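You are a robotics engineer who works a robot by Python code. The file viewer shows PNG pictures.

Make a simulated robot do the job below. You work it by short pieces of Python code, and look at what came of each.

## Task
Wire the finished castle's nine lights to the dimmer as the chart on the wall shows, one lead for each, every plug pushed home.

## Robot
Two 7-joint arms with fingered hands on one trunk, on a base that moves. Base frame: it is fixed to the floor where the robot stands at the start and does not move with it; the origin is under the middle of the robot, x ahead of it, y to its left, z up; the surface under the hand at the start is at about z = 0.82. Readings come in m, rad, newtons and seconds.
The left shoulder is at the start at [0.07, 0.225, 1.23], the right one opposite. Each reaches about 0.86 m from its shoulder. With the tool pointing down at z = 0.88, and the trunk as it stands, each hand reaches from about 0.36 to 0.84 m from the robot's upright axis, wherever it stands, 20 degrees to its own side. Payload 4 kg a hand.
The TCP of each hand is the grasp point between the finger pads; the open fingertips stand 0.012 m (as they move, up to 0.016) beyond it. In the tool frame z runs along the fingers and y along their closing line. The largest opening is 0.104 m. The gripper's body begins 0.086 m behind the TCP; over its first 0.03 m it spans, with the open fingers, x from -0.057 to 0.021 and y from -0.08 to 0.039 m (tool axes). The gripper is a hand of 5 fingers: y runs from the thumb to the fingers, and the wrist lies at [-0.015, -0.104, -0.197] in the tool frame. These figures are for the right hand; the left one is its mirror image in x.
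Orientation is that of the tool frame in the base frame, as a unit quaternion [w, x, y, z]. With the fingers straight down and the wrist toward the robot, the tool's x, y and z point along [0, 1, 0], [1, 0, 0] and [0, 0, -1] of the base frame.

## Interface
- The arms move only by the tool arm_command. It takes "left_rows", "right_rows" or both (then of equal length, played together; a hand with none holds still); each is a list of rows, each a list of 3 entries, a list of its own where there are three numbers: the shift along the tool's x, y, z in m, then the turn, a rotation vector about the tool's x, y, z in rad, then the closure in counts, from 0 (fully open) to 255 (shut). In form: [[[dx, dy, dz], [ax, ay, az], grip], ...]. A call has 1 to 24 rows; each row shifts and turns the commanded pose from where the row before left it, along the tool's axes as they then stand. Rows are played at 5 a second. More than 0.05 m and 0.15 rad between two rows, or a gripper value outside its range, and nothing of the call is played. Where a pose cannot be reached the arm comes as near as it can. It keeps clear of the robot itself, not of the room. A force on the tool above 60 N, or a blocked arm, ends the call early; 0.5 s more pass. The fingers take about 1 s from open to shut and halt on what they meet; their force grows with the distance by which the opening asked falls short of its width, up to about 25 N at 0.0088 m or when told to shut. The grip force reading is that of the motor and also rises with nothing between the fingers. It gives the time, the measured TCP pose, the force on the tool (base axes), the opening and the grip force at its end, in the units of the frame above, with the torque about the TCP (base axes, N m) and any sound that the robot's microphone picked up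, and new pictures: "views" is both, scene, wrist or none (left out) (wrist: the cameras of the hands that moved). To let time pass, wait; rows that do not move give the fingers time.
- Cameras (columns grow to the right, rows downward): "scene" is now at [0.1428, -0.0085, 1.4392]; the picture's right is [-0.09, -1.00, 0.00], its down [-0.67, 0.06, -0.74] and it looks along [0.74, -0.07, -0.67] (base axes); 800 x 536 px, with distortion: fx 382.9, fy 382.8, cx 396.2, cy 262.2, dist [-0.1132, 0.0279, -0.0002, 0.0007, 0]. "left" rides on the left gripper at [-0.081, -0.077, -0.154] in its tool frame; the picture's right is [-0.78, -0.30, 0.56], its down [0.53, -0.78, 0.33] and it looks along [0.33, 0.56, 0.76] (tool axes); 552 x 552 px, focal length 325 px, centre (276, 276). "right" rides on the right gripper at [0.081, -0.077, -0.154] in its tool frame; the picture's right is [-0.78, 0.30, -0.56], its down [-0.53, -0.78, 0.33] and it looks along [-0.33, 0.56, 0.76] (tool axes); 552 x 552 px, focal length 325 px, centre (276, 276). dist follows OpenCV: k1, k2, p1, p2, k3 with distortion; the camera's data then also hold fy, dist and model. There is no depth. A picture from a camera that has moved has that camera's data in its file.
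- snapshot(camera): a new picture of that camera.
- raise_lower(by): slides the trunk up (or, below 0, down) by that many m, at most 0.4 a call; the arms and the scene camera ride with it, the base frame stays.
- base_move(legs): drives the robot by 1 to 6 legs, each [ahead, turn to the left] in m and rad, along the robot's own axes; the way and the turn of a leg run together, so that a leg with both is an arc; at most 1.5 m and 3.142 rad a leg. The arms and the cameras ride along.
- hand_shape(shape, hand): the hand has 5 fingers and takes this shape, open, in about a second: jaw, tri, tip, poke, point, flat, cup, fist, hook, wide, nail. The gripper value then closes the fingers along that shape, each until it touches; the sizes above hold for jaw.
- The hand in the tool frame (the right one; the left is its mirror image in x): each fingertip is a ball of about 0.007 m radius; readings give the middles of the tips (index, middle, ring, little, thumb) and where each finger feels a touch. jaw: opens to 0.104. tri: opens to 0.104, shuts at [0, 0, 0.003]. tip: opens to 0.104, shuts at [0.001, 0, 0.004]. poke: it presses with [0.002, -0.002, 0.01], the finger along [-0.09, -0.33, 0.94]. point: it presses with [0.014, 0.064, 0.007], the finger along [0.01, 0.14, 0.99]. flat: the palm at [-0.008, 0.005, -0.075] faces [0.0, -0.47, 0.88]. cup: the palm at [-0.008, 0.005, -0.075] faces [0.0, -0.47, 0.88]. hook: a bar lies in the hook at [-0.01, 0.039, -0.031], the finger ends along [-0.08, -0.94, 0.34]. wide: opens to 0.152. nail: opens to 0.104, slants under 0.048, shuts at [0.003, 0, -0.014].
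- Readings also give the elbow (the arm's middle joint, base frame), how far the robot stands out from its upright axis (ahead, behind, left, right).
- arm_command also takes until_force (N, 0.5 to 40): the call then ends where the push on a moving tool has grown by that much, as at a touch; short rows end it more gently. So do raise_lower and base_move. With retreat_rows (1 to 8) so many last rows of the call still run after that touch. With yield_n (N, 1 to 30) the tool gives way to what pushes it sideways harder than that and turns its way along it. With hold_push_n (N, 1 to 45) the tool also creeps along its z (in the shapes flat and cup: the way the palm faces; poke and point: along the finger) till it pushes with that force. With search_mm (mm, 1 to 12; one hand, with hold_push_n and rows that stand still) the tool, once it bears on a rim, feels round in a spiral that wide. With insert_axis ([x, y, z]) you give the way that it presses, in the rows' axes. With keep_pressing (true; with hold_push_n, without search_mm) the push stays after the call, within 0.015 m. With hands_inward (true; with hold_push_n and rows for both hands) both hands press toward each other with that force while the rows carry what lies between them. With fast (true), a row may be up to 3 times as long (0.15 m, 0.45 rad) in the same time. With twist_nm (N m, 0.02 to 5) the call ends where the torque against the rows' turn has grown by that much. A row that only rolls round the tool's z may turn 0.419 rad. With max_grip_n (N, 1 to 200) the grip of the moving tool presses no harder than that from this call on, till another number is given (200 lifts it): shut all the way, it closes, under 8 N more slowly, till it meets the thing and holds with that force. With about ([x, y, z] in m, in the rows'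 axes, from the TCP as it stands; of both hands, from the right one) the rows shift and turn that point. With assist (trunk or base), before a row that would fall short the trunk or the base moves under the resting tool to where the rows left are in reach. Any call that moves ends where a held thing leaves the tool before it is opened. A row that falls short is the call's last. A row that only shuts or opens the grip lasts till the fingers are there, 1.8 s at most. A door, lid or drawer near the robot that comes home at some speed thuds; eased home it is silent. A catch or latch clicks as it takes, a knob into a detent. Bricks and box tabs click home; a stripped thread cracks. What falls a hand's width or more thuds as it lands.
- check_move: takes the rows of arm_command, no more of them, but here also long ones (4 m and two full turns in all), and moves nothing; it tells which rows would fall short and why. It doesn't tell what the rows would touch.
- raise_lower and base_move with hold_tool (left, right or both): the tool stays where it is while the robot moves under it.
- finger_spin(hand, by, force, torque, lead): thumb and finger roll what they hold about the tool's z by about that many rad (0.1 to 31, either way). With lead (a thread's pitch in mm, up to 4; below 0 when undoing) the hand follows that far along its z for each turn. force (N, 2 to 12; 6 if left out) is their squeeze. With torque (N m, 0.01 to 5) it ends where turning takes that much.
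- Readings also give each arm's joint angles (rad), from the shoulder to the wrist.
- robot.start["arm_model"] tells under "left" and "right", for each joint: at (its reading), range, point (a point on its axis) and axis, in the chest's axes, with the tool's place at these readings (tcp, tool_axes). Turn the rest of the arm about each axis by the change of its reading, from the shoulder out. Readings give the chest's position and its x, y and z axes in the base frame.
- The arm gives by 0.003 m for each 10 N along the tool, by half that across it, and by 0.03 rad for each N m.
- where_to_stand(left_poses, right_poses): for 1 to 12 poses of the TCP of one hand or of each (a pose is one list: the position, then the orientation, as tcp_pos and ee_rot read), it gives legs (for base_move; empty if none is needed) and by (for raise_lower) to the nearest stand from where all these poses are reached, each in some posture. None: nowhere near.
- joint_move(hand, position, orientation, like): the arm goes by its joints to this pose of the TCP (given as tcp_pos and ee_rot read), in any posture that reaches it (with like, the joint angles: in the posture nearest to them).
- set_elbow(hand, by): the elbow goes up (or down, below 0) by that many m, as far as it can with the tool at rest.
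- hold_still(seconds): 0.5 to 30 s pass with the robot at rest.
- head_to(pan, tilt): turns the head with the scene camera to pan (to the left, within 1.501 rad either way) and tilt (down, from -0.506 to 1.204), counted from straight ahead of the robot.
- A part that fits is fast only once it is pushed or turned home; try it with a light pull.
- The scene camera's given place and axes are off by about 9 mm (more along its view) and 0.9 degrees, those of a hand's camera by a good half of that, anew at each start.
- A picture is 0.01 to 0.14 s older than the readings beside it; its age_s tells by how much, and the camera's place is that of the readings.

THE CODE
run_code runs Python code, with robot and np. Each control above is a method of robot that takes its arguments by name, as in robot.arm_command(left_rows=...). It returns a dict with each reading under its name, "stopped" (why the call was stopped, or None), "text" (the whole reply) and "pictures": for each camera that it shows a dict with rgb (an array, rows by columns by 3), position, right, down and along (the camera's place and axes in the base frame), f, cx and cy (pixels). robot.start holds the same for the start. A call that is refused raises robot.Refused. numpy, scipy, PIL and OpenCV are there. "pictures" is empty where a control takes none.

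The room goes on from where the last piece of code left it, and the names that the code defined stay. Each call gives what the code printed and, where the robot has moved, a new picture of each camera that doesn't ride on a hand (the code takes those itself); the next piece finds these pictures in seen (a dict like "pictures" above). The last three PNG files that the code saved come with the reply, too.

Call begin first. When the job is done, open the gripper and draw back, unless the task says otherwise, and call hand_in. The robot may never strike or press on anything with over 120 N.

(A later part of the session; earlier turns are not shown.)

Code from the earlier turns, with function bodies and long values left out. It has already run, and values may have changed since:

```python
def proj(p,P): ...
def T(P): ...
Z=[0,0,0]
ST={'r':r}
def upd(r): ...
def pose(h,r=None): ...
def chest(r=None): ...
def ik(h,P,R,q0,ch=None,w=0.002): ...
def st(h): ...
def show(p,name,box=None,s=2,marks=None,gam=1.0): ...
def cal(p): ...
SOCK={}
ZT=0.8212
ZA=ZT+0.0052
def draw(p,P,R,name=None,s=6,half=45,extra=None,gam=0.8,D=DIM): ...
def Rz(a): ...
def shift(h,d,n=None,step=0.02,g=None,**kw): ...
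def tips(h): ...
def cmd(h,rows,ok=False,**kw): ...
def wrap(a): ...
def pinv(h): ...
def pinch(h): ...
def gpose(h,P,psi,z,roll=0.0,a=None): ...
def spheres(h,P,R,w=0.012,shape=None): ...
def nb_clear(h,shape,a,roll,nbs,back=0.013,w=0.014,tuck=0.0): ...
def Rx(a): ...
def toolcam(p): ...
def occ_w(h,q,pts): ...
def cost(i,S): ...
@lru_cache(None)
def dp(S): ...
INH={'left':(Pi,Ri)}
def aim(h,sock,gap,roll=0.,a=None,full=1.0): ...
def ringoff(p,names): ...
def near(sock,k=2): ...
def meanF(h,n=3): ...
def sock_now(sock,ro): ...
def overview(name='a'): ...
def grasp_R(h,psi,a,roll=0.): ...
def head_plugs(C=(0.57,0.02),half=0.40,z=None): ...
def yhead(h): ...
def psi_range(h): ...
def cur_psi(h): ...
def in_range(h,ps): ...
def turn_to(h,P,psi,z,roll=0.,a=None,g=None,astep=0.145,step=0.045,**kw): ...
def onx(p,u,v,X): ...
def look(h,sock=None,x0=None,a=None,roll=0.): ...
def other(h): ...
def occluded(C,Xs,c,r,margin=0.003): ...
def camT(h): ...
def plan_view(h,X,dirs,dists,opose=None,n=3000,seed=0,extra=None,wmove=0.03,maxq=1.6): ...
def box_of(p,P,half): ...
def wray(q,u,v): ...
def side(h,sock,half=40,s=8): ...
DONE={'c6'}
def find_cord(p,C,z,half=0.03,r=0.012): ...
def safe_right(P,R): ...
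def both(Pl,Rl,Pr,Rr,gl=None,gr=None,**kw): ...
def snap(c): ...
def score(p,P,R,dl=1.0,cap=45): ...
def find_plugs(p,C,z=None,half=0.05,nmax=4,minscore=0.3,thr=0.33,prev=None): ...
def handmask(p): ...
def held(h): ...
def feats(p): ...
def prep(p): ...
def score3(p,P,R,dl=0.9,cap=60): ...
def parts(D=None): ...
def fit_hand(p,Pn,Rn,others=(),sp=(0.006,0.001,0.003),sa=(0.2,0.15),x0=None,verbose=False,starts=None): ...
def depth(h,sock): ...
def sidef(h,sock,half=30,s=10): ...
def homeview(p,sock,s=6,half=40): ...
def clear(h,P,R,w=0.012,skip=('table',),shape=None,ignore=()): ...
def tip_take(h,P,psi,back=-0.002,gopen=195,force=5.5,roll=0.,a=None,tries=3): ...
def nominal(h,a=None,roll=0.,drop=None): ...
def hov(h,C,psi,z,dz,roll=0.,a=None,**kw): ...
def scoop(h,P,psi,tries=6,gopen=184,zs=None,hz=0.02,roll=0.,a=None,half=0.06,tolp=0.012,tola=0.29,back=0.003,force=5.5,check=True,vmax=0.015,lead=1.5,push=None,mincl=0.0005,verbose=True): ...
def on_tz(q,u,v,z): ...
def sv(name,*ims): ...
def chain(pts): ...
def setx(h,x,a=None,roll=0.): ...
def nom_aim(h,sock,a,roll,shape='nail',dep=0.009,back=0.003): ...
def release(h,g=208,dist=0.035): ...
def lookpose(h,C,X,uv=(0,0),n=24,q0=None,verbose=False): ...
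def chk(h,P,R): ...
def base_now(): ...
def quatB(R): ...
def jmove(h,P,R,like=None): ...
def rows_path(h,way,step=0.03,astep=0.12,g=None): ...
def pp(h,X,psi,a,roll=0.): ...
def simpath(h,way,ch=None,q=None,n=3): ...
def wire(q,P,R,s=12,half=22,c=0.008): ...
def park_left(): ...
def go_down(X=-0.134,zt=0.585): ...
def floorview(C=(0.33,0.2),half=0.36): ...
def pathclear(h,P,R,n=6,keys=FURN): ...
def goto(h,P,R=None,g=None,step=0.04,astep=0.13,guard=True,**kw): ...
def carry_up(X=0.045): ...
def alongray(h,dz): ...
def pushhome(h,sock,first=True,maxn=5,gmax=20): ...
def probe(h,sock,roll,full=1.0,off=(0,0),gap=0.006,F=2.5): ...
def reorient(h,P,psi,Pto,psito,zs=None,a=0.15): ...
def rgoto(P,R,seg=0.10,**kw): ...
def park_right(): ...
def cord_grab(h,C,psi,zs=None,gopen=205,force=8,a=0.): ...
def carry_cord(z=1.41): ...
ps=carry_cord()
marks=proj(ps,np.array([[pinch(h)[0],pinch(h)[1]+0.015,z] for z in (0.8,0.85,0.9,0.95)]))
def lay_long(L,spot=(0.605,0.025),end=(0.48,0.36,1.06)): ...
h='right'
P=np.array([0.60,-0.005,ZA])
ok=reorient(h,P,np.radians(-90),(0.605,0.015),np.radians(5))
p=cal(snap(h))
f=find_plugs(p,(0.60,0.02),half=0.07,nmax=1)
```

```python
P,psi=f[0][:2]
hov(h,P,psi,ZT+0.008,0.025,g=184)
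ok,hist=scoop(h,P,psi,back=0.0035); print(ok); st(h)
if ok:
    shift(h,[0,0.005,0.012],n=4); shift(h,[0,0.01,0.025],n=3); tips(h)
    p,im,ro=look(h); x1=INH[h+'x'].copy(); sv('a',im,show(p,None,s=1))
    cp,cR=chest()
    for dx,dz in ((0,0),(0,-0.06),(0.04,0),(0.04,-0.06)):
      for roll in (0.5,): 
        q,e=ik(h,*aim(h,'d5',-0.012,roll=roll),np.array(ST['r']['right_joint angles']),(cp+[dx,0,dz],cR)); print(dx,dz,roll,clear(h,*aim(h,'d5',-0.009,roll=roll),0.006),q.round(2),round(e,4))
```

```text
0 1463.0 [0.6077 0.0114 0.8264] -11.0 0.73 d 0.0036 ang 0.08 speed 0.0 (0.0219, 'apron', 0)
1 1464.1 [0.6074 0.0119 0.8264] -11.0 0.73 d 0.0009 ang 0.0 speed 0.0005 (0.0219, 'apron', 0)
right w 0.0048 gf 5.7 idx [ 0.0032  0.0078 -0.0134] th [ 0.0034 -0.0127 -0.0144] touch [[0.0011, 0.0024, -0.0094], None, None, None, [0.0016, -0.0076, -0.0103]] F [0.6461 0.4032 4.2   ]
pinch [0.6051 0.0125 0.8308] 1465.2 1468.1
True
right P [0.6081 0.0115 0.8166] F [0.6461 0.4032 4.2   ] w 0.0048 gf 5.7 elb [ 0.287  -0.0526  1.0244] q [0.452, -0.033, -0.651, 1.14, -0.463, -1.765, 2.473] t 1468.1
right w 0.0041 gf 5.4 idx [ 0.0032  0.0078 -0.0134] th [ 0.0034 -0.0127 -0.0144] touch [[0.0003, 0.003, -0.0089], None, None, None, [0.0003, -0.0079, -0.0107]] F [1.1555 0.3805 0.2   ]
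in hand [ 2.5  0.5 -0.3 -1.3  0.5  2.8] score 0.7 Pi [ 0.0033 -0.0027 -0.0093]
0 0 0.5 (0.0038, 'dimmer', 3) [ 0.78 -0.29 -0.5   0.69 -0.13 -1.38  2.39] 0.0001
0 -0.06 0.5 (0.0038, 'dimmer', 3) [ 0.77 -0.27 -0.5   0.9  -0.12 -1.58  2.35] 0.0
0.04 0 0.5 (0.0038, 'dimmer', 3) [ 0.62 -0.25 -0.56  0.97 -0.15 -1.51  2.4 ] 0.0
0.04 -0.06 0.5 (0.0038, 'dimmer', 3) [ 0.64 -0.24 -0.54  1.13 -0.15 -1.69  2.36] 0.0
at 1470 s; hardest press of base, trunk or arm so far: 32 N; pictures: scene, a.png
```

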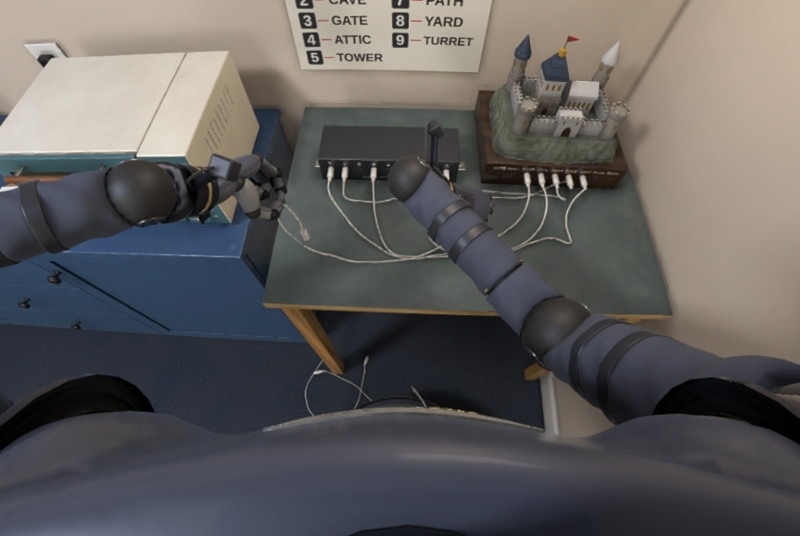

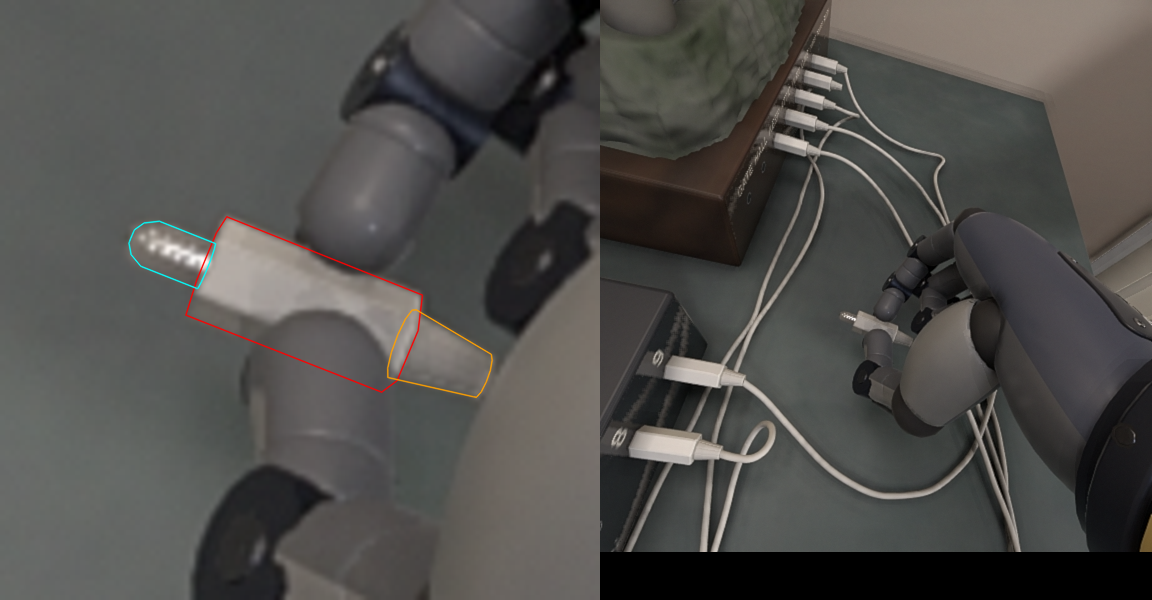

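```python
shift('left',[-0.01,0.05,0.0],n=2)
way=[(aim(h,'d5',0.07,roll=0.5)[0]+[0,0,0.015],aim(h,'d5',0.07,roll=0.5)[1]),aim(h,'d5',-0.013,roll=0.5)]
t=robot.check_move(right_rows=rows_path(h,way,0.03,0.14))['text']; print(t[:330])
if t.startswith('every'):
    goto(h,*way[0],step=0.025); tips(h); st(h)
    p,im,ro=look(h,'d5',x0=INH[h+'x']); x2=INH[h+'x']; xm=(x1+x2)/2; xm[5]=x2[5]; setx(h,xm)
    u,v=proj(p,SOCK['d5'])[0]
    sv('b',im,wire(toolcam(p),*INH[h]),show(p,None,(u-50,v-70,u+50,v+60),4,marks=proj(p,np.array([SOCK['d5'],SOCK['d6'],SOCK['d7']])),gam=0.6)); print(ringoff(p,['d5','d6','d7']))
```

```text
every row is in reach
right fingertips at the last pose, as now bent (base frame): [[0.714, 0.072, 0.858], [0.687, 0.067, 0.897], [0.67, 0.072, 0.899], [0.657, 0.075, 0.901], [0.715, 0.09, 0.869]]
right w 0.0042 gf 5.1 idx [ 0.0032  0.0078 -0.0134] th [ 0.0024 -0.0146 -0.0147] touch [[0.0006, 0.0032, -0.0085], None, None, None, [0.001, -0.0075, -0.0116]] F [ 0.6618 -1.0109 -0.4   ]
right P [0.6128 0.1935 0.866 ] F [ 0.6618 -1.0109 -0.4   ] w 0.0042 gf 5.1 elb [ 0.3422 -0.0418  1.0615] q [0.672, -0.04, -0.942, 1.215, 0.202, -1.653, 2.672] t 1476.8
in hand [ 2.3  0.6 -0.1 -0.9  0.9  3.6] score 0.76 Pi [ 0.0032 -0.0037 -0.0097]
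rings {'d3': (array([0.5, 2. ]), 21.1), 'd5': (array([0.5, 1.5]), 18.1), 'd6': (array([0.5 , 2.25]), 17.3), 'd7': (array([0.5, 1.5]), 18.9)}
{'d5': (array([0.5, 1.5]), 18.1), 'd6': (array([0.5 , 2.25]), 17.3), 'd7': (array([0.5, 1.5]), 18.9)}
at 1477 s; hardest press of base, trunk or arm so far: 32 N; pictures: scene, b.png
```

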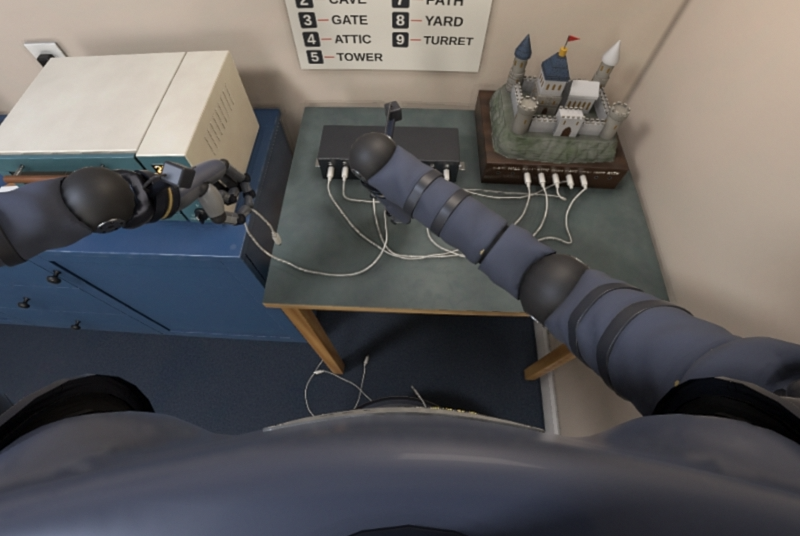

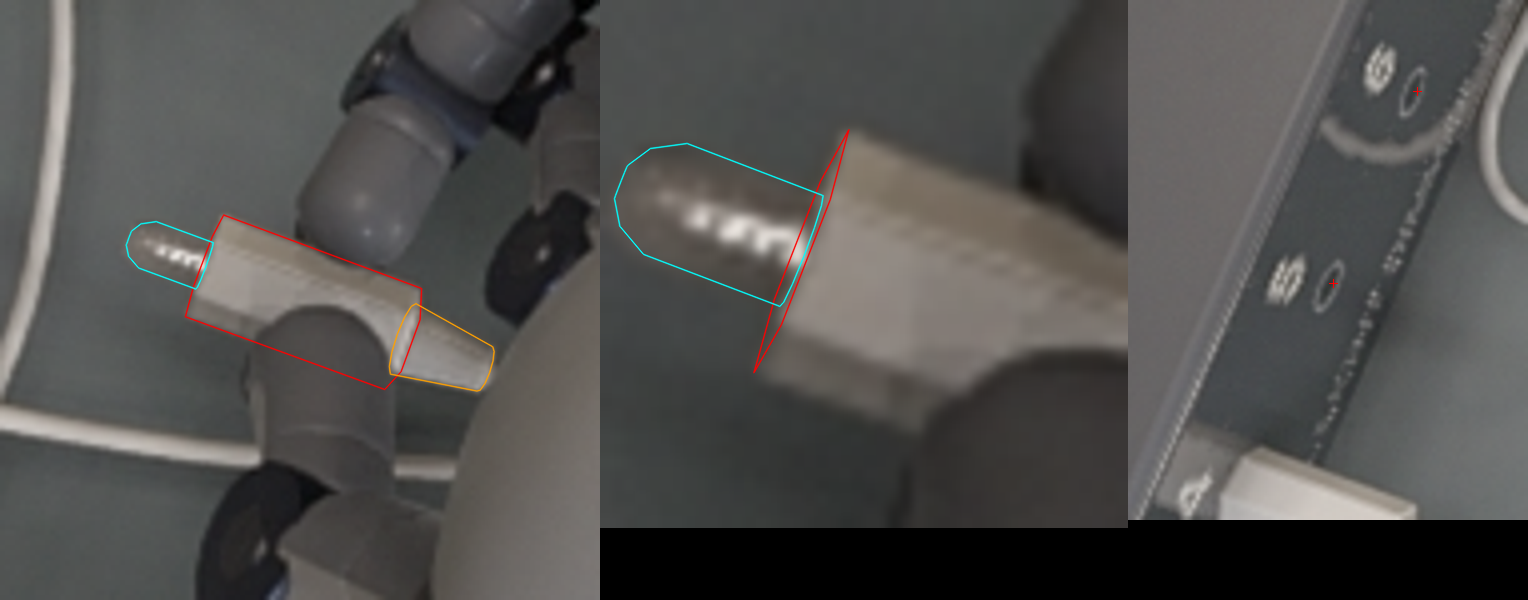

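```python
setx(h,x2)
d=probe(h,'d5',0.52,off=(0.3,0.3)); st(h)
if d[0]>1.2:
    ok=pushhome(h,'d5',maxn=5); print(ok)
    p=cal(snap(h)); q=toolcam(p); im=draw(q,*INH[h],s=6,half=45); sv('b',im,homeview(p,'d5',half=45))
```

```text
aimed [-6.5 -0.7 -0.9]
again [-6.3  0.4 -0.2]
probe True [ 0.9  1.9 -1.4] [-0.2 -0.3  0.1] 0.0036
right P [0.682  0.1958 0.8487] F [-0.1519 -0.327   0.1   ] w 0.0036 gf 5.6 elb [ 0.4081 -0.0273  1.1411] q [1.011, -0.07, -1.395, 0.785, 0.712, -1.309, 2.787] t 1485.6
at 1486 s; hardest press of base, trunk or arm so far: 32 N; pictures: scene, a.png
```

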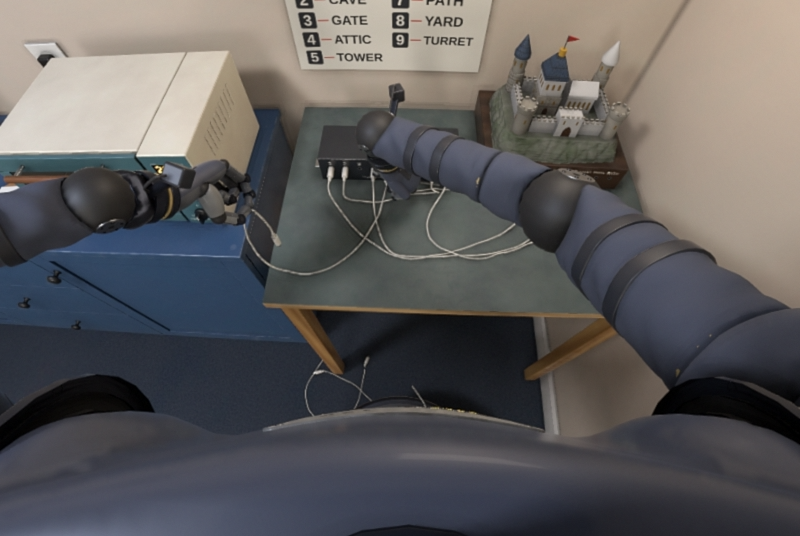

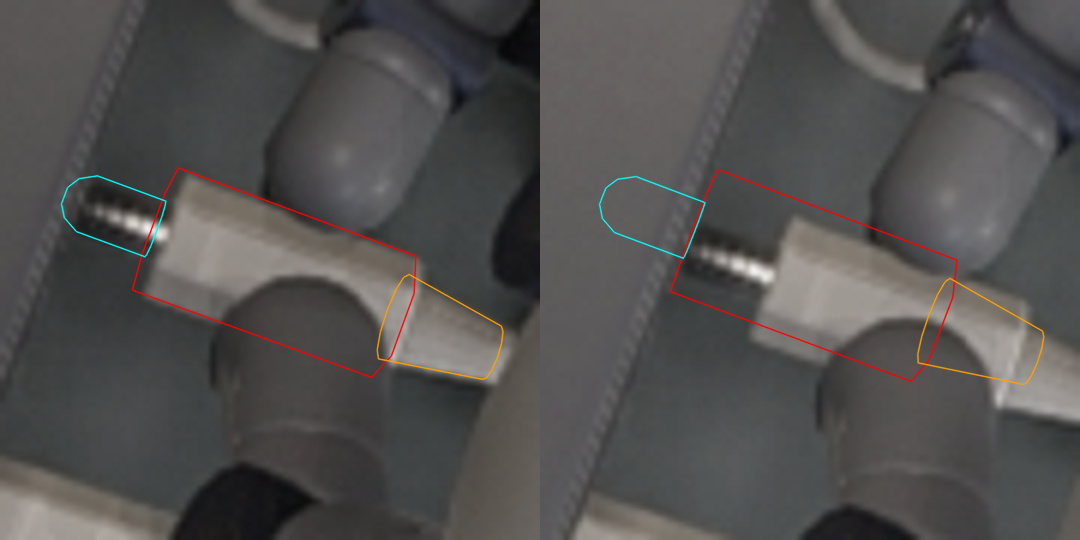

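```python
def reprobe(h,sock,dy,dz,F=2.5):
    shift(h,[-0.004,0,0],n=2); shift(h,[0,dy*1e-3,dz*1e-3],n=1); print('at',depth(h,sock).round(1))
    r=shift(h,[0.009,0,0],n=11,until_force=F,ok=True); d=depth(h,sock); print('probe',bool(r['stopped']),d.round(1),T(r[h+'_wrist_force']).round(1),round(r[h+'_grip_width'],4))
    p=cal(snap(h)); q=toolcam(p); sv('a',draw(q,*INH[h],s=6,half=45),homeview(p,sock,half=45)); return d
d=reprobe(h,'d5',-1.3,1.2)
```

```text
at [-3.9 -0.3  0.5]
probe True [ 0.1 -0.8  1.3] [-0.2 -0.  -0.1] 0.0036
at 1492 s; hardest press of base, trunk or arm so far: 32 N; pictures: scene, a.png
```

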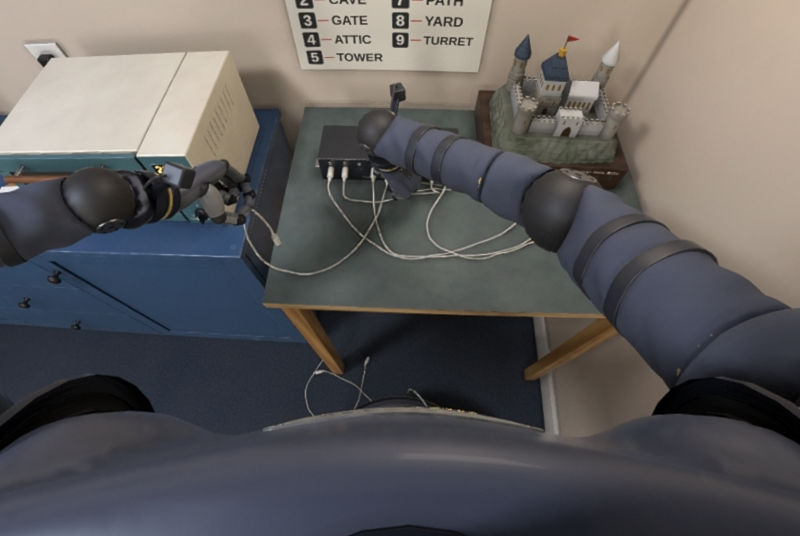

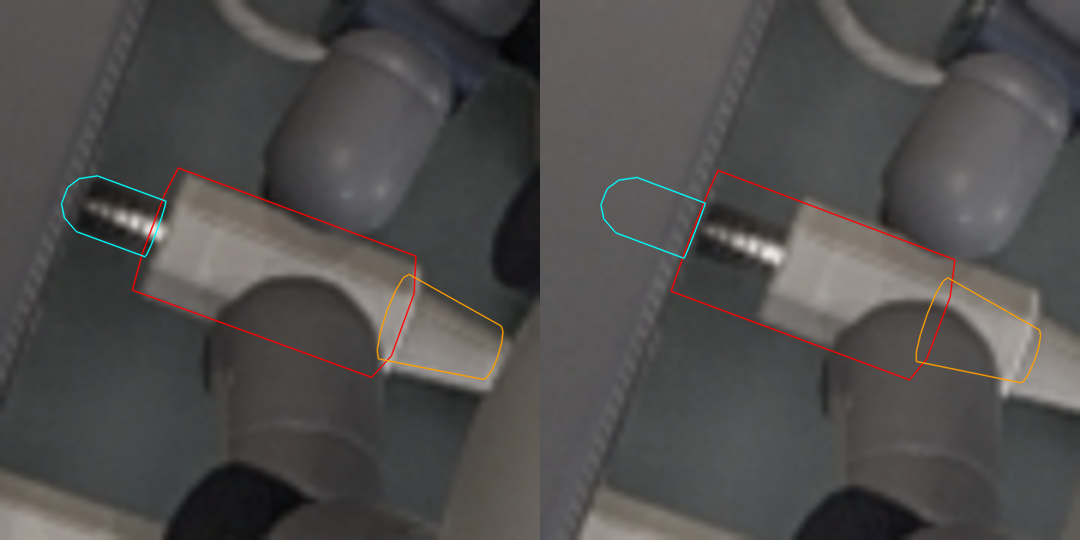

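```python
shift(h,[-0.006,0,0],n=2)
p=cal(snap(h)); q=toolcam(p); Pn,Rn=nominal(h)
Pi,Ri,x,s=fit_hand(p,Pn,Rn,sa=(0.6,0.15),verbose=True,starts=[np.array([2,0.5,z,pt,0.5,3.6]) for z,pt in ((0,-4),(0,2),(-2,0))])
pl,im=side(h,'d5',half=30,s=9); sv('a',wire(q,*INH[h],half=34,c=0,s=8),wire(q,Pi,Ri,half=34,c=0,s=8),im); print(depth(h,'d5'))
```

```text
-0.665 [ 1.1  0.9 -1.1 -4.8  1.7  4.2] tip [21.4  2.6  3.9]
-0.651 [ 1.3 -0.  -3.1  1.5 -1.3  5.1] tip [22.2 -1.4 -4.7]
-0.649 [ 1.3  0.2 -2.6  1.5 -1.3  5.1] tip [22.2 -1.2 -4.2]
[-5.6369 -0.7768  1.1781]
at 1499 s; hardest press of base, trunk or arm so far: 32 N; pictures: scene, a.png
```

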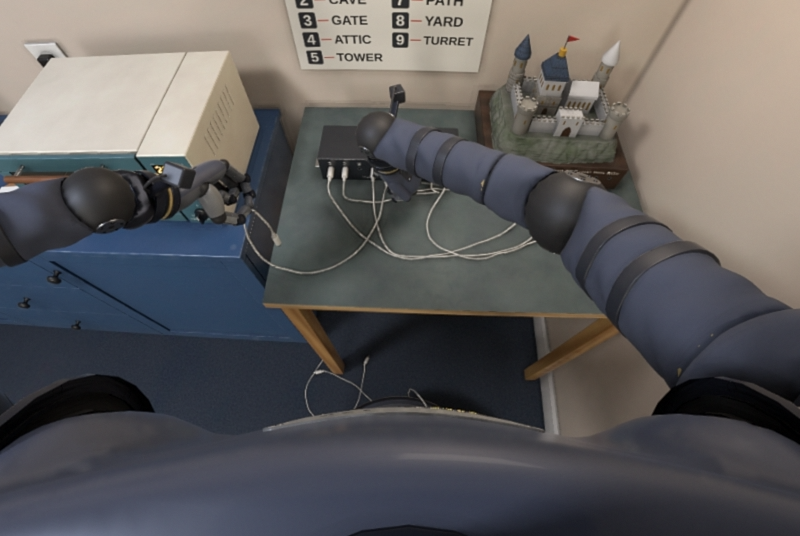

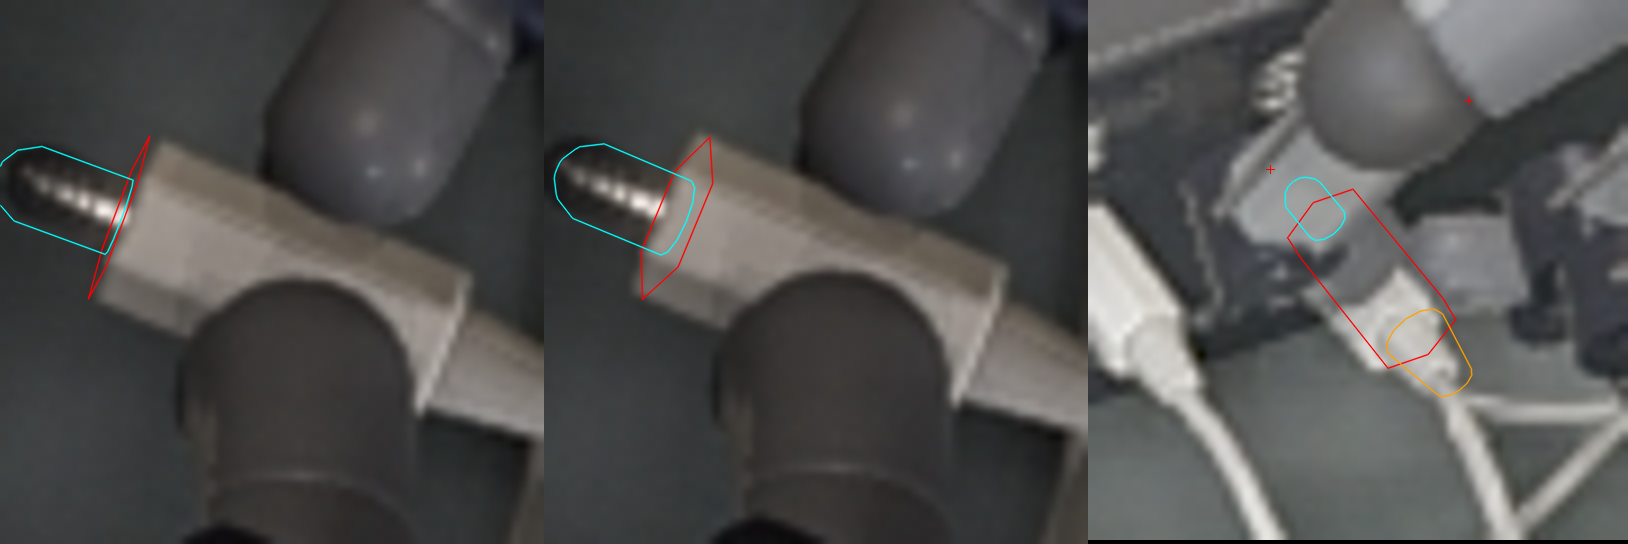

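```python
setx(h,[1.3,0.2,-2.0,1.2,-1.1,5.1]); print(depth(h,'d5'))
d=probe(h,'d5',0.52,off=(0.2,0.0)); st(h)
```

```text
[-6.9614 -0.98   -3.6911]
aimed [-5.1  1.2 -0.6]
probe True [ 1.7 -0.7 -1.3] [-0.7 -0.3  0. ] 0.003
right P [0.6852 0.193  0.8509] F [-0.6613 -0.3043  0.    ] w 0.003 gf 5.8 elb [ 0.4048 -0.0493  1.1338] q [0.976, 0.0, -1.433, 0.939, 0.567, -1.267, 2.902] t 1505.2
at 1505 s; hardest press of base, trunk or arm so far: 32 N; pictures: scene, a.png
```

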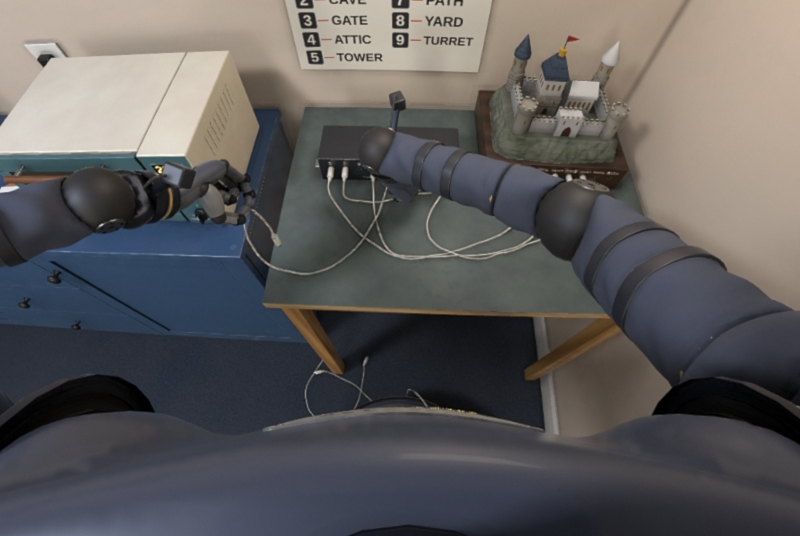

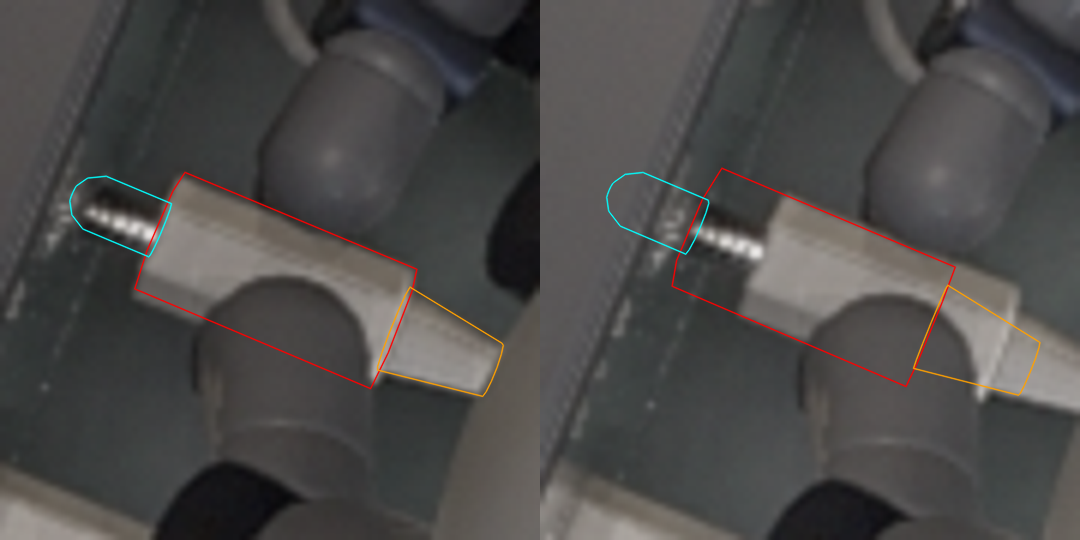

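```python
r=shift(h,[0.005,0.0003,0.0005],n=7,until_force=5,max_grip_n=12,ok=True); print(bool(r['stopped']),r.get('heard'),T(r[h+'_wrist_force']).round(1),depth(h,'d5').round(1))
p=cal(snap(h)); q=toolcam(p); im=draw(q,*INH[h],s=6,half=45); sv('a',im,homeview(p,'d5',half=45))
```

```text
True None [-0.1  0.5  0. ] [2.5 1.7 0. ]
at 1511 s; hardest press of base, trunk or arm so far: 32 N; pictures: scene, a.png
```

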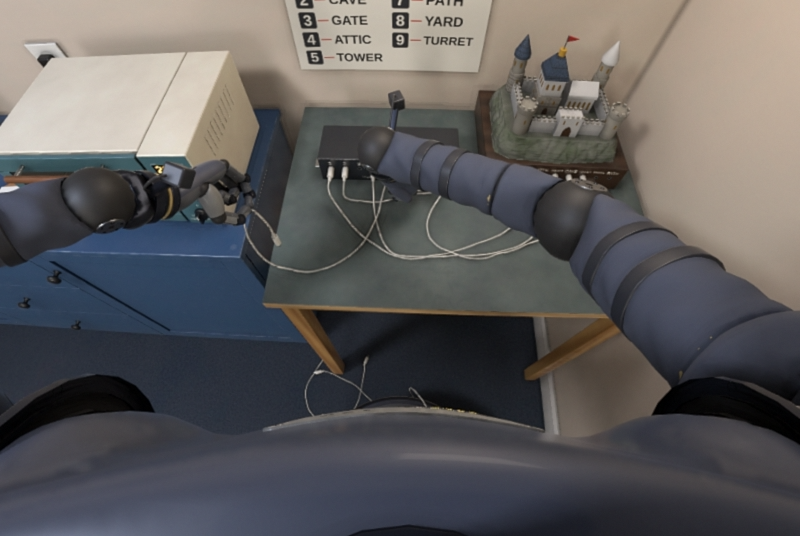

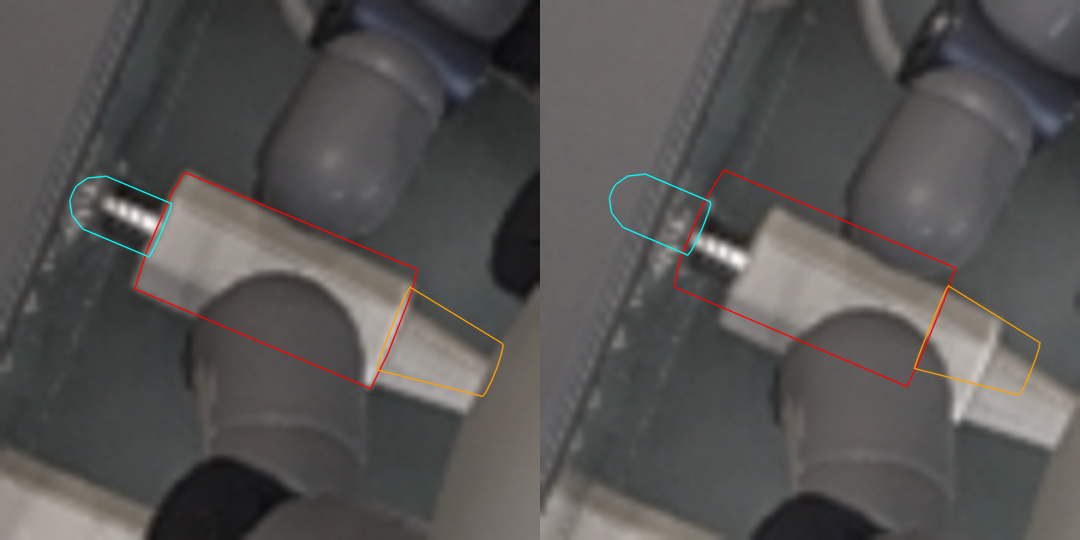

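```python
ok=pushhome(h,'d5',maxn=6); print(ok)
im0=homeview(cal(snap(h)),'d5',half=40)
if ok:
    release(h); DONE.add('d5'); im=homeview(cal(snap(h)),'d5'); sv('a',im0,im)
    shift(h,[-0.04,0,0.03],n=2); rgoto(*gpose(h,(0.54,-0.2),0.5,0.96,0,0.3),seg=0.15,g=184,step=0.045,astep=0.145); st(h)
else: sv('a',im0)
```

```text
0 False None [-5.3 -1.1 -0.1] [ 7.4  0.2 -0.5] 0.003
1 False snap [-6.6 -1.6  0.8] [12.6  0.3  0.9] 0.0025
after [-3.7 -1.5  0.7] [12.8  0.1  1.1]
True
right w 0.0186 gf 0.1 idx [ 0.0029  0.0171 -0.013 ] th [ 0.0021 -0.0177 -0.0144] touch None F [ 0.1293 -0.1824 -0.2   ]
elbow [ 0.3128 -0.2988  1.152 ] -> [ 0.2158 -0.1589  1.0044]
right P [ 0.54   -0.2029  0.9451] F [ 0.3575 -0.3496  0.1   ] w 0.0296 gf 0.1 elb [ 0.1537 -0.2546  1.0365] q [-0.017, 0.578, -0.115, 2.091, -0.009, -1.573, 1.491] t 1531.3
at 1531 s; hardest press of base, trunk or arm so far: 32 N; pictures: scene, a.png
```

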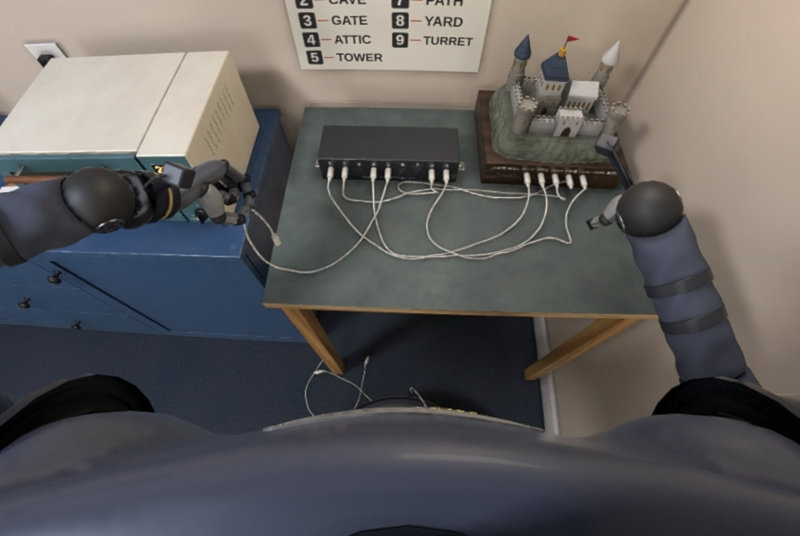

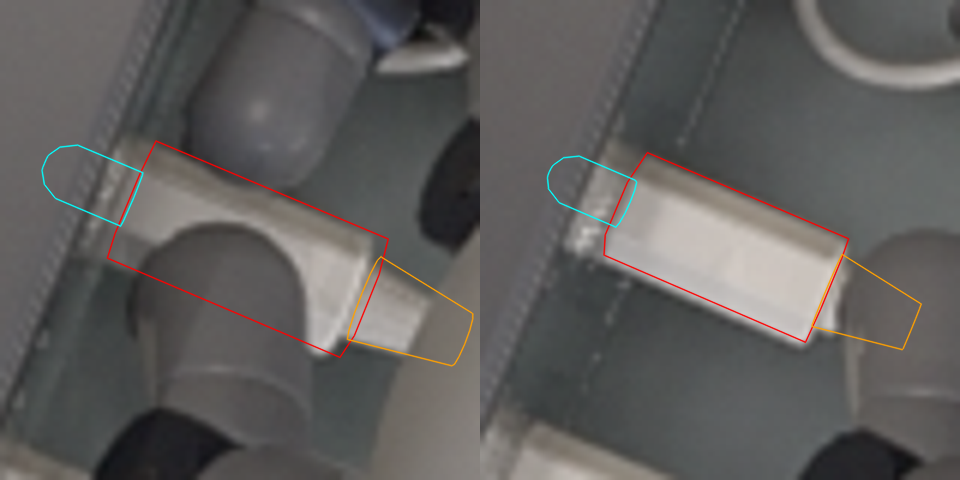

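```python
h='left'
w=[pp(h,(0.53,0.22,1.0),-75,0.45),pp(h,(0.585,0.06,0.97),-50,0.45)]
cmd(h,rows_path(h,w,0.022,0.1)); upd(robot.hold_still(seconds=0.6)); p0=cal(snap(h))
w=[pp(h,(0.585,0.055,0.925),-50,0.45),pp(h,(0.55,0.03,0.88),-45,0.45),pp(h,(0.52,0.025,0.845),-40,0.45)]; simpath(h,w,n=1)
cmd(h,rows_path(h,w,0.011,0.1)); p=cal(snap(h)); st(h)
f=find_plugs(p,(0.60,0.02),half=0.07,nmax=1); print([(x[0],np.degrees(x[1]),x[2]) for x in f])
sv('a',show(p0,None,s=1),show(p,None,s=1))
```

```text
[0.59 0.05 0.91] [ 0.92  0.01 -1.55  1.43  0.15 -1.53  2.3 ] 0.0 elb [0.38 0.36 1.12] wr [0.44 0.06 1.08]
[0.55 0.03 0.87] [ 0.82 -0.11 -1.6   1.3   0.07 -1.56  2.43] 0.0 elb [0.35 0.32 1.09] wr [0.41 0.02 1.04]
[0.52 0.02 0.83] [ 0.73 -0.17 -1.64  1.21  0.01 -1.59  2.54] 0.0 elb [0.33 0.3  1.07] wr [0.38 0.01 1.  ]
left P [0.5233 0.0246 0.8287] F [-0.6613 -0.3043 -0.1   ] w 0.0 gf 4.3 elb [0.3226 0.305  1.068 ] q [0.705, -0.161, -1.604, 1.21, -0.021, -1.583, 2.51] t 1543.2
[(array([0.5792, 0.0559, 0.8264]), np.float64(-173.25178682190855), np.float64(0.6560932364524743))]
at 1543 s; hardest press of base, trunk or arm so far: 32 N; pictures: scene, a.png
```

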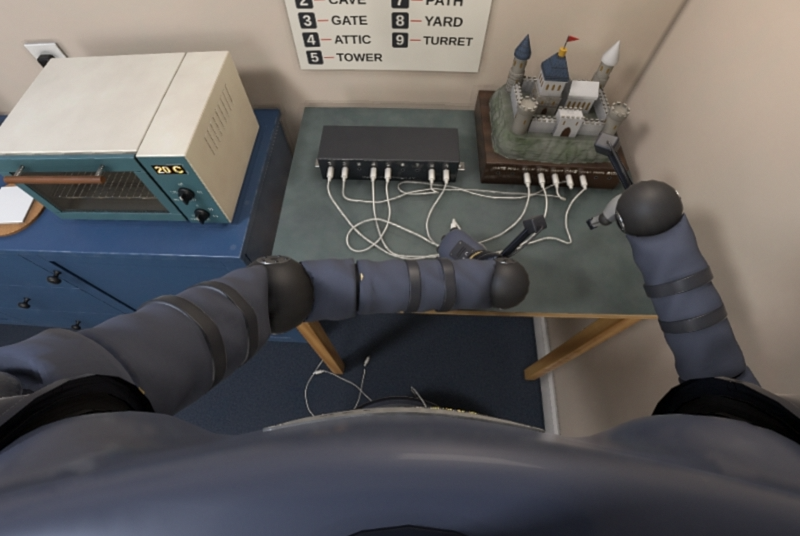

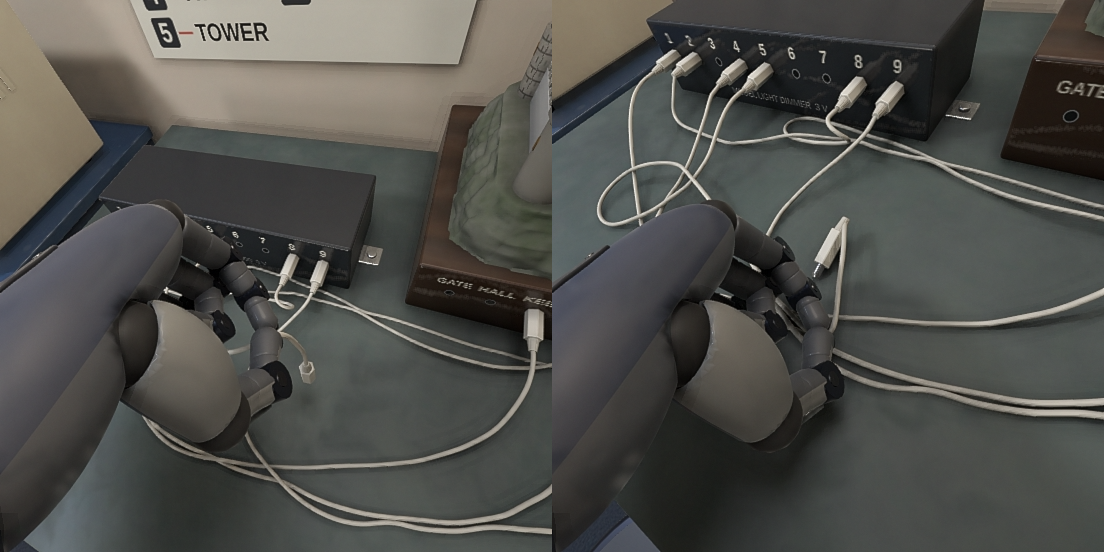

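```python
w=[pp(h,(0.555,-0.02,0.85),-55,0.45),pp(h,(0.595,-0.055,0.85),-70,0.45),pp(h,(0.597,-0.06,0.84),-70,0.45)]; simpath(h,w,n=1)
c,r_=spheres('right',*pose('right'),0.03); c2,r2=spheres('left',*w[-1],0.01); print('hands',(np.linalg.norm(c[:,None]-c2[None],axis=2)-r_[:,None]-r2[None]).min(), clear(h,*w[-1],0.03))
cmd(h,rows_path(h,w,0.012,0.1)); p=cal(snap(h)); st(h)
f=find_plugs(p,(0.60,0.04),half=0.07,nmax=1); print([(x[0],np.degrees(x[1]),x[2]) for x in f])
sv('a',show(p,None,s=1.2))
```

```text
[ 0.56 -0.02  0.84] [ 0.79 -0.21 -1.62  1.08  0.03 -1.33  2.33] 0.0 elb [0.34 0.29 1.09] wr [ 0.42 -0.    1.01]
[ 0.6  -0.06  0.84] [ 0.86 -0.27 -1.63  0.87  0.13 -1.    2.1 ] 0.0 elb [0.35 0.27 1.11] wr [ 0.46 -0.    1.01]
[ 0.6  -0.06  0.83] [ 0.85 -0.31 -1.64  0.79  0.12 -0.95  2.1 ] 0.0 elb [0.35 0.26 1.11] wr [ 0.47 -0.01  1.  ]
hands 0.0263619447978991 (0.0325, 'apron', 0)
left P [ 0.5944 -0.0547  0.8377] F [-0.7071 -0.0079  0.2   ] w 0.0 gf 3.5 elb [0.3492 0.2726 1.1057] q [0.841, -0.269, -1.6, 0.901, 0.093, -1.044, 2.108] t 1549.2
[]
at 1549 s; hardest press of base, trunk or arm so far: 32 N; pictures: scene, a.png
```

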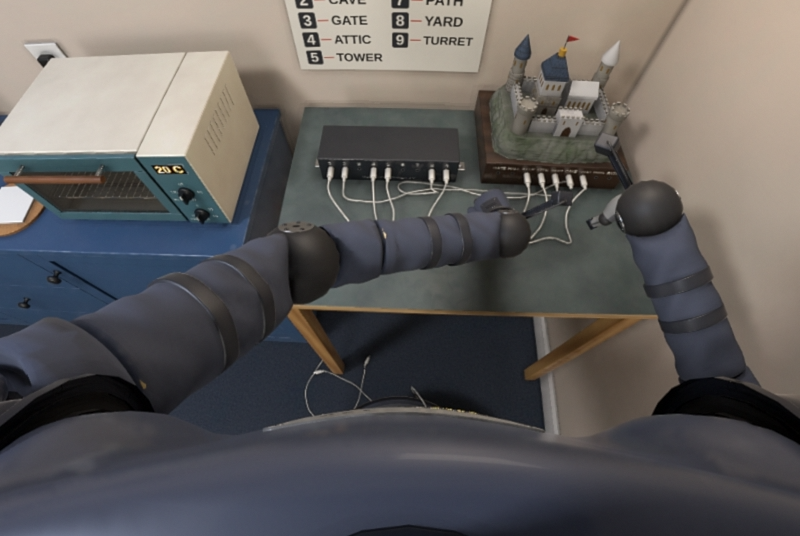

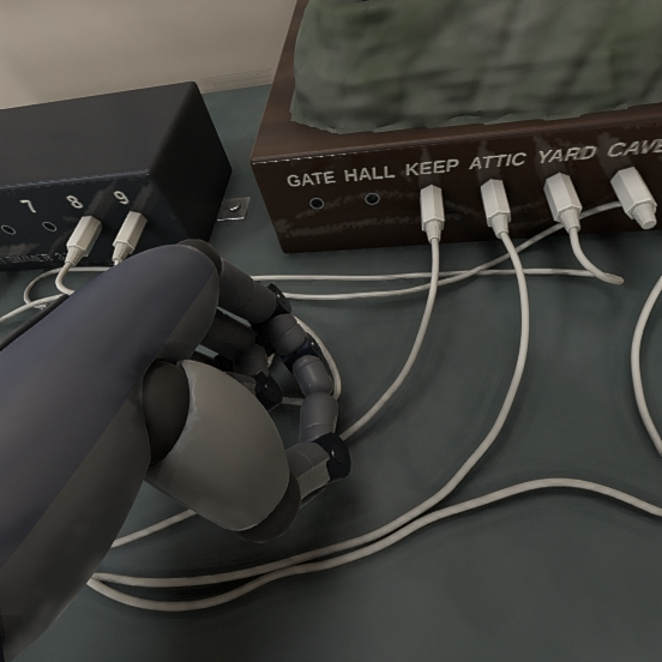

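```python
cmd(h,[[Z,Z,184]]); shift(h,[0,0,0.05],n=3)
cmd('left',rows_path('left',[pp('left',(0.53,0.15,0.98),-80,0.4),pp('left',(base_now()[0]+0.38,0.47,1.02),-95,0.35)],0.045,0.145,g=184))
f,ps=head_plugs(); print([(x[0].round(3),np.degrees(x[1]).round(),x[2]) for x in f]); sv('a',show(ps,None,(310,150,610,300),3.5))
```

```text
[(array([0.678, 0.084, 0.826]), np.float64(-162.0), np.float64(132.75)), (array([0.674, 0.118, 0.826]), np.float64(98.0), np.float64(416.25)), (array([ 0.652, -0.306,  0.826]), np.float64(-33.0), np.float64(909.0)), (array([ 0.647, -0.039,  0.826]), np.float64(167.0), np.float64(353.25))]
at 1559 s; hardest press of base, trunk or arm so far: 32 N; pictures: scene, a.png
```

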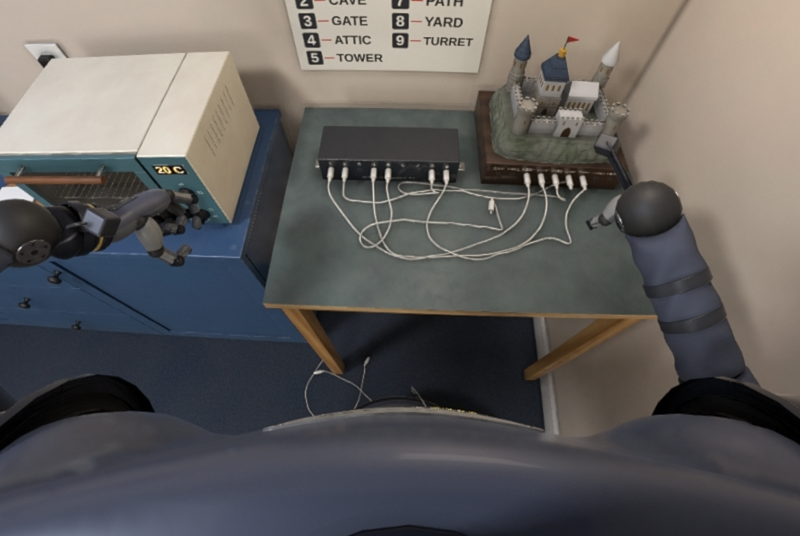

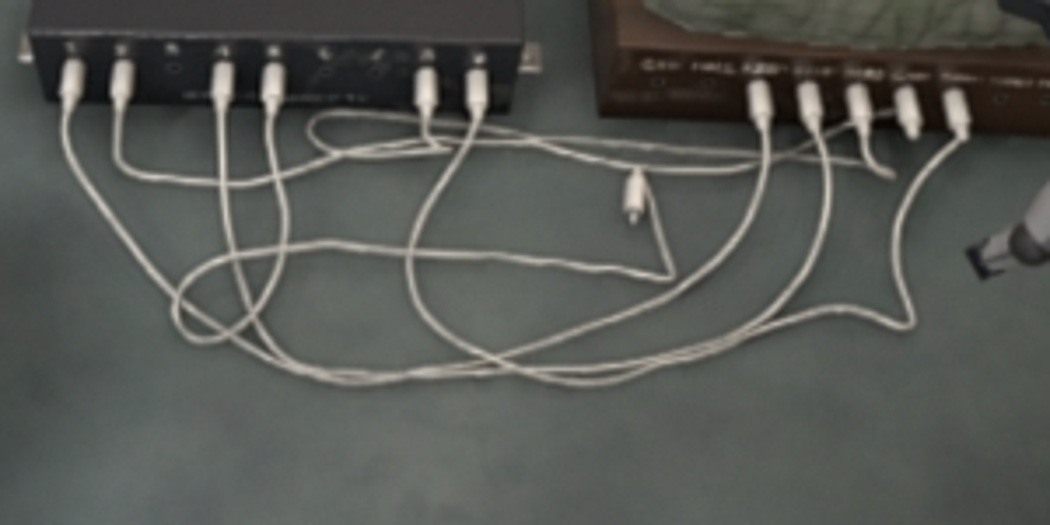

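```python
h='right'; P=np.array([0.642,-0.03,ZA]); psi=np.radians(170)
rgoto(*gpose(h,P+[0.0,0.01,0],psi+np.pi,ZT+0.05,0,0.3),seg=0.12,g=184)
p=cal(snap(h)); f=find_plugs(p,P,half=0.05,nmax=1,prev=psi); print([(x[0],np.degrees(x[1]),x[2]) for x in f]); P,psi=f[0][:2]
for a in (0.15,0.3,0.4): print(a,clear(h,*gpose(h,P,psi+np.pi,ZT+0.008,0,a),0.03))
sv('a',draw(p,P,Rz(psi)),show(p,None,s=1))
```

```text
elbow [ 0.1506 -0.255   1.0368] -> [ 0.1487 -0.1543  0.9945]
[(array([ 0.6396, -0.0287,  0.8264]), np.float64(178.518695199734), np.float64(0.6868015540514796))]
0.15 (0.0216, 'apron', 0)
0.3 (0.0217, 'apron', 0)
0.4 (0.0217, 'apron', 0)
at 1566 s; hardest press of base, trunk or arm so far: 32 N; pictures: scene, a.png
```

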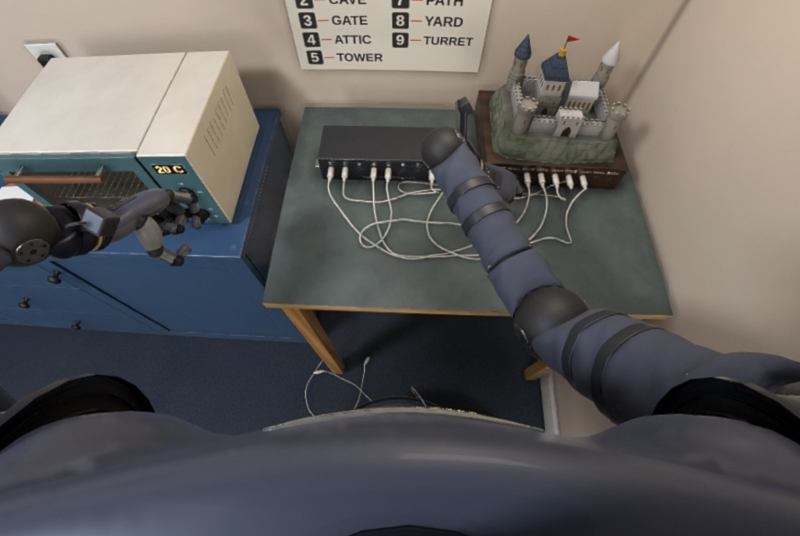

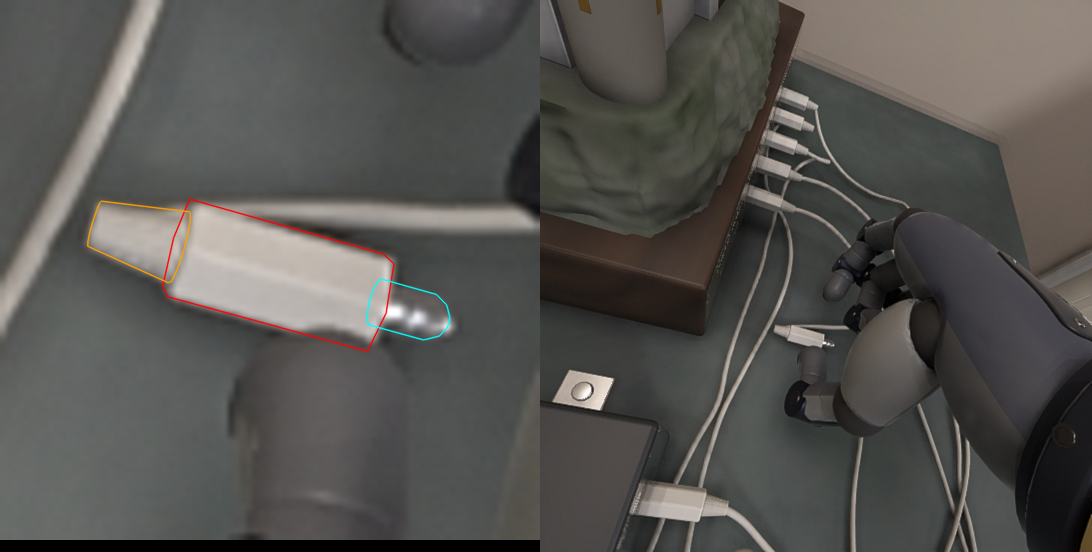

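```python
hov(h,(0.595,0.0,0),np.radians(85),ZT+0.008,0.035,a=0.25,g=205)
p=cal(snap(h)); c=find_cord(p,(0.592,-0.008),ZT+0.0015,half=0.03,r=0.01); print(c); im0=show(p,None,s=1,marks=proj(p,c[0]))
if c[2]<0.006:
    cord_grab(h,c[0],np.radians(85),a=0.25)
    shift(h,[0,0,0.012],n=2); shift(h,[-0.07,-0.02,0.003],step=0.012); shift(h,[-0.055,0.03,0.0],step=0.012)
p=cal(snap(h)); f=find_plugs(p,(0.60,-0.02),half=0.07,nmax=1); print([(x[0],np.degrees(x[1]),x[2]) for x in f]); sv('a',im0,show(p,None,s=1))
```

```text
(array([ 0.5881, -0.0119,  0.8227]), np.float64(1.573827429087974), np.float64(0.003699169636650093))
[ 0.5861 -0.01    0.8269] [-0.5851 -0.7985  1.4   ]
right w 0.0004 gf 0.1 idx [ 0.0041  0.0034 -0.0151] th [ 0.0017 -0.0102 -0.0149] touch [[-0.0011, 0.0073, -0.0077], None, None, None, [-0.0013, -0.0047, -0.008]] F [ 0.2434 -0.266   2.9   ]
[ 0.5861 -0.0099  0.8267]
[(array([0.5362, 0.0109, 0.8264]), np.float64(98.37095552256464), np.float64(0.630024273904848))]
at 1581 s; hardest press of base, trunk or arm so far: 32 N; pictures: scene, a.png
```

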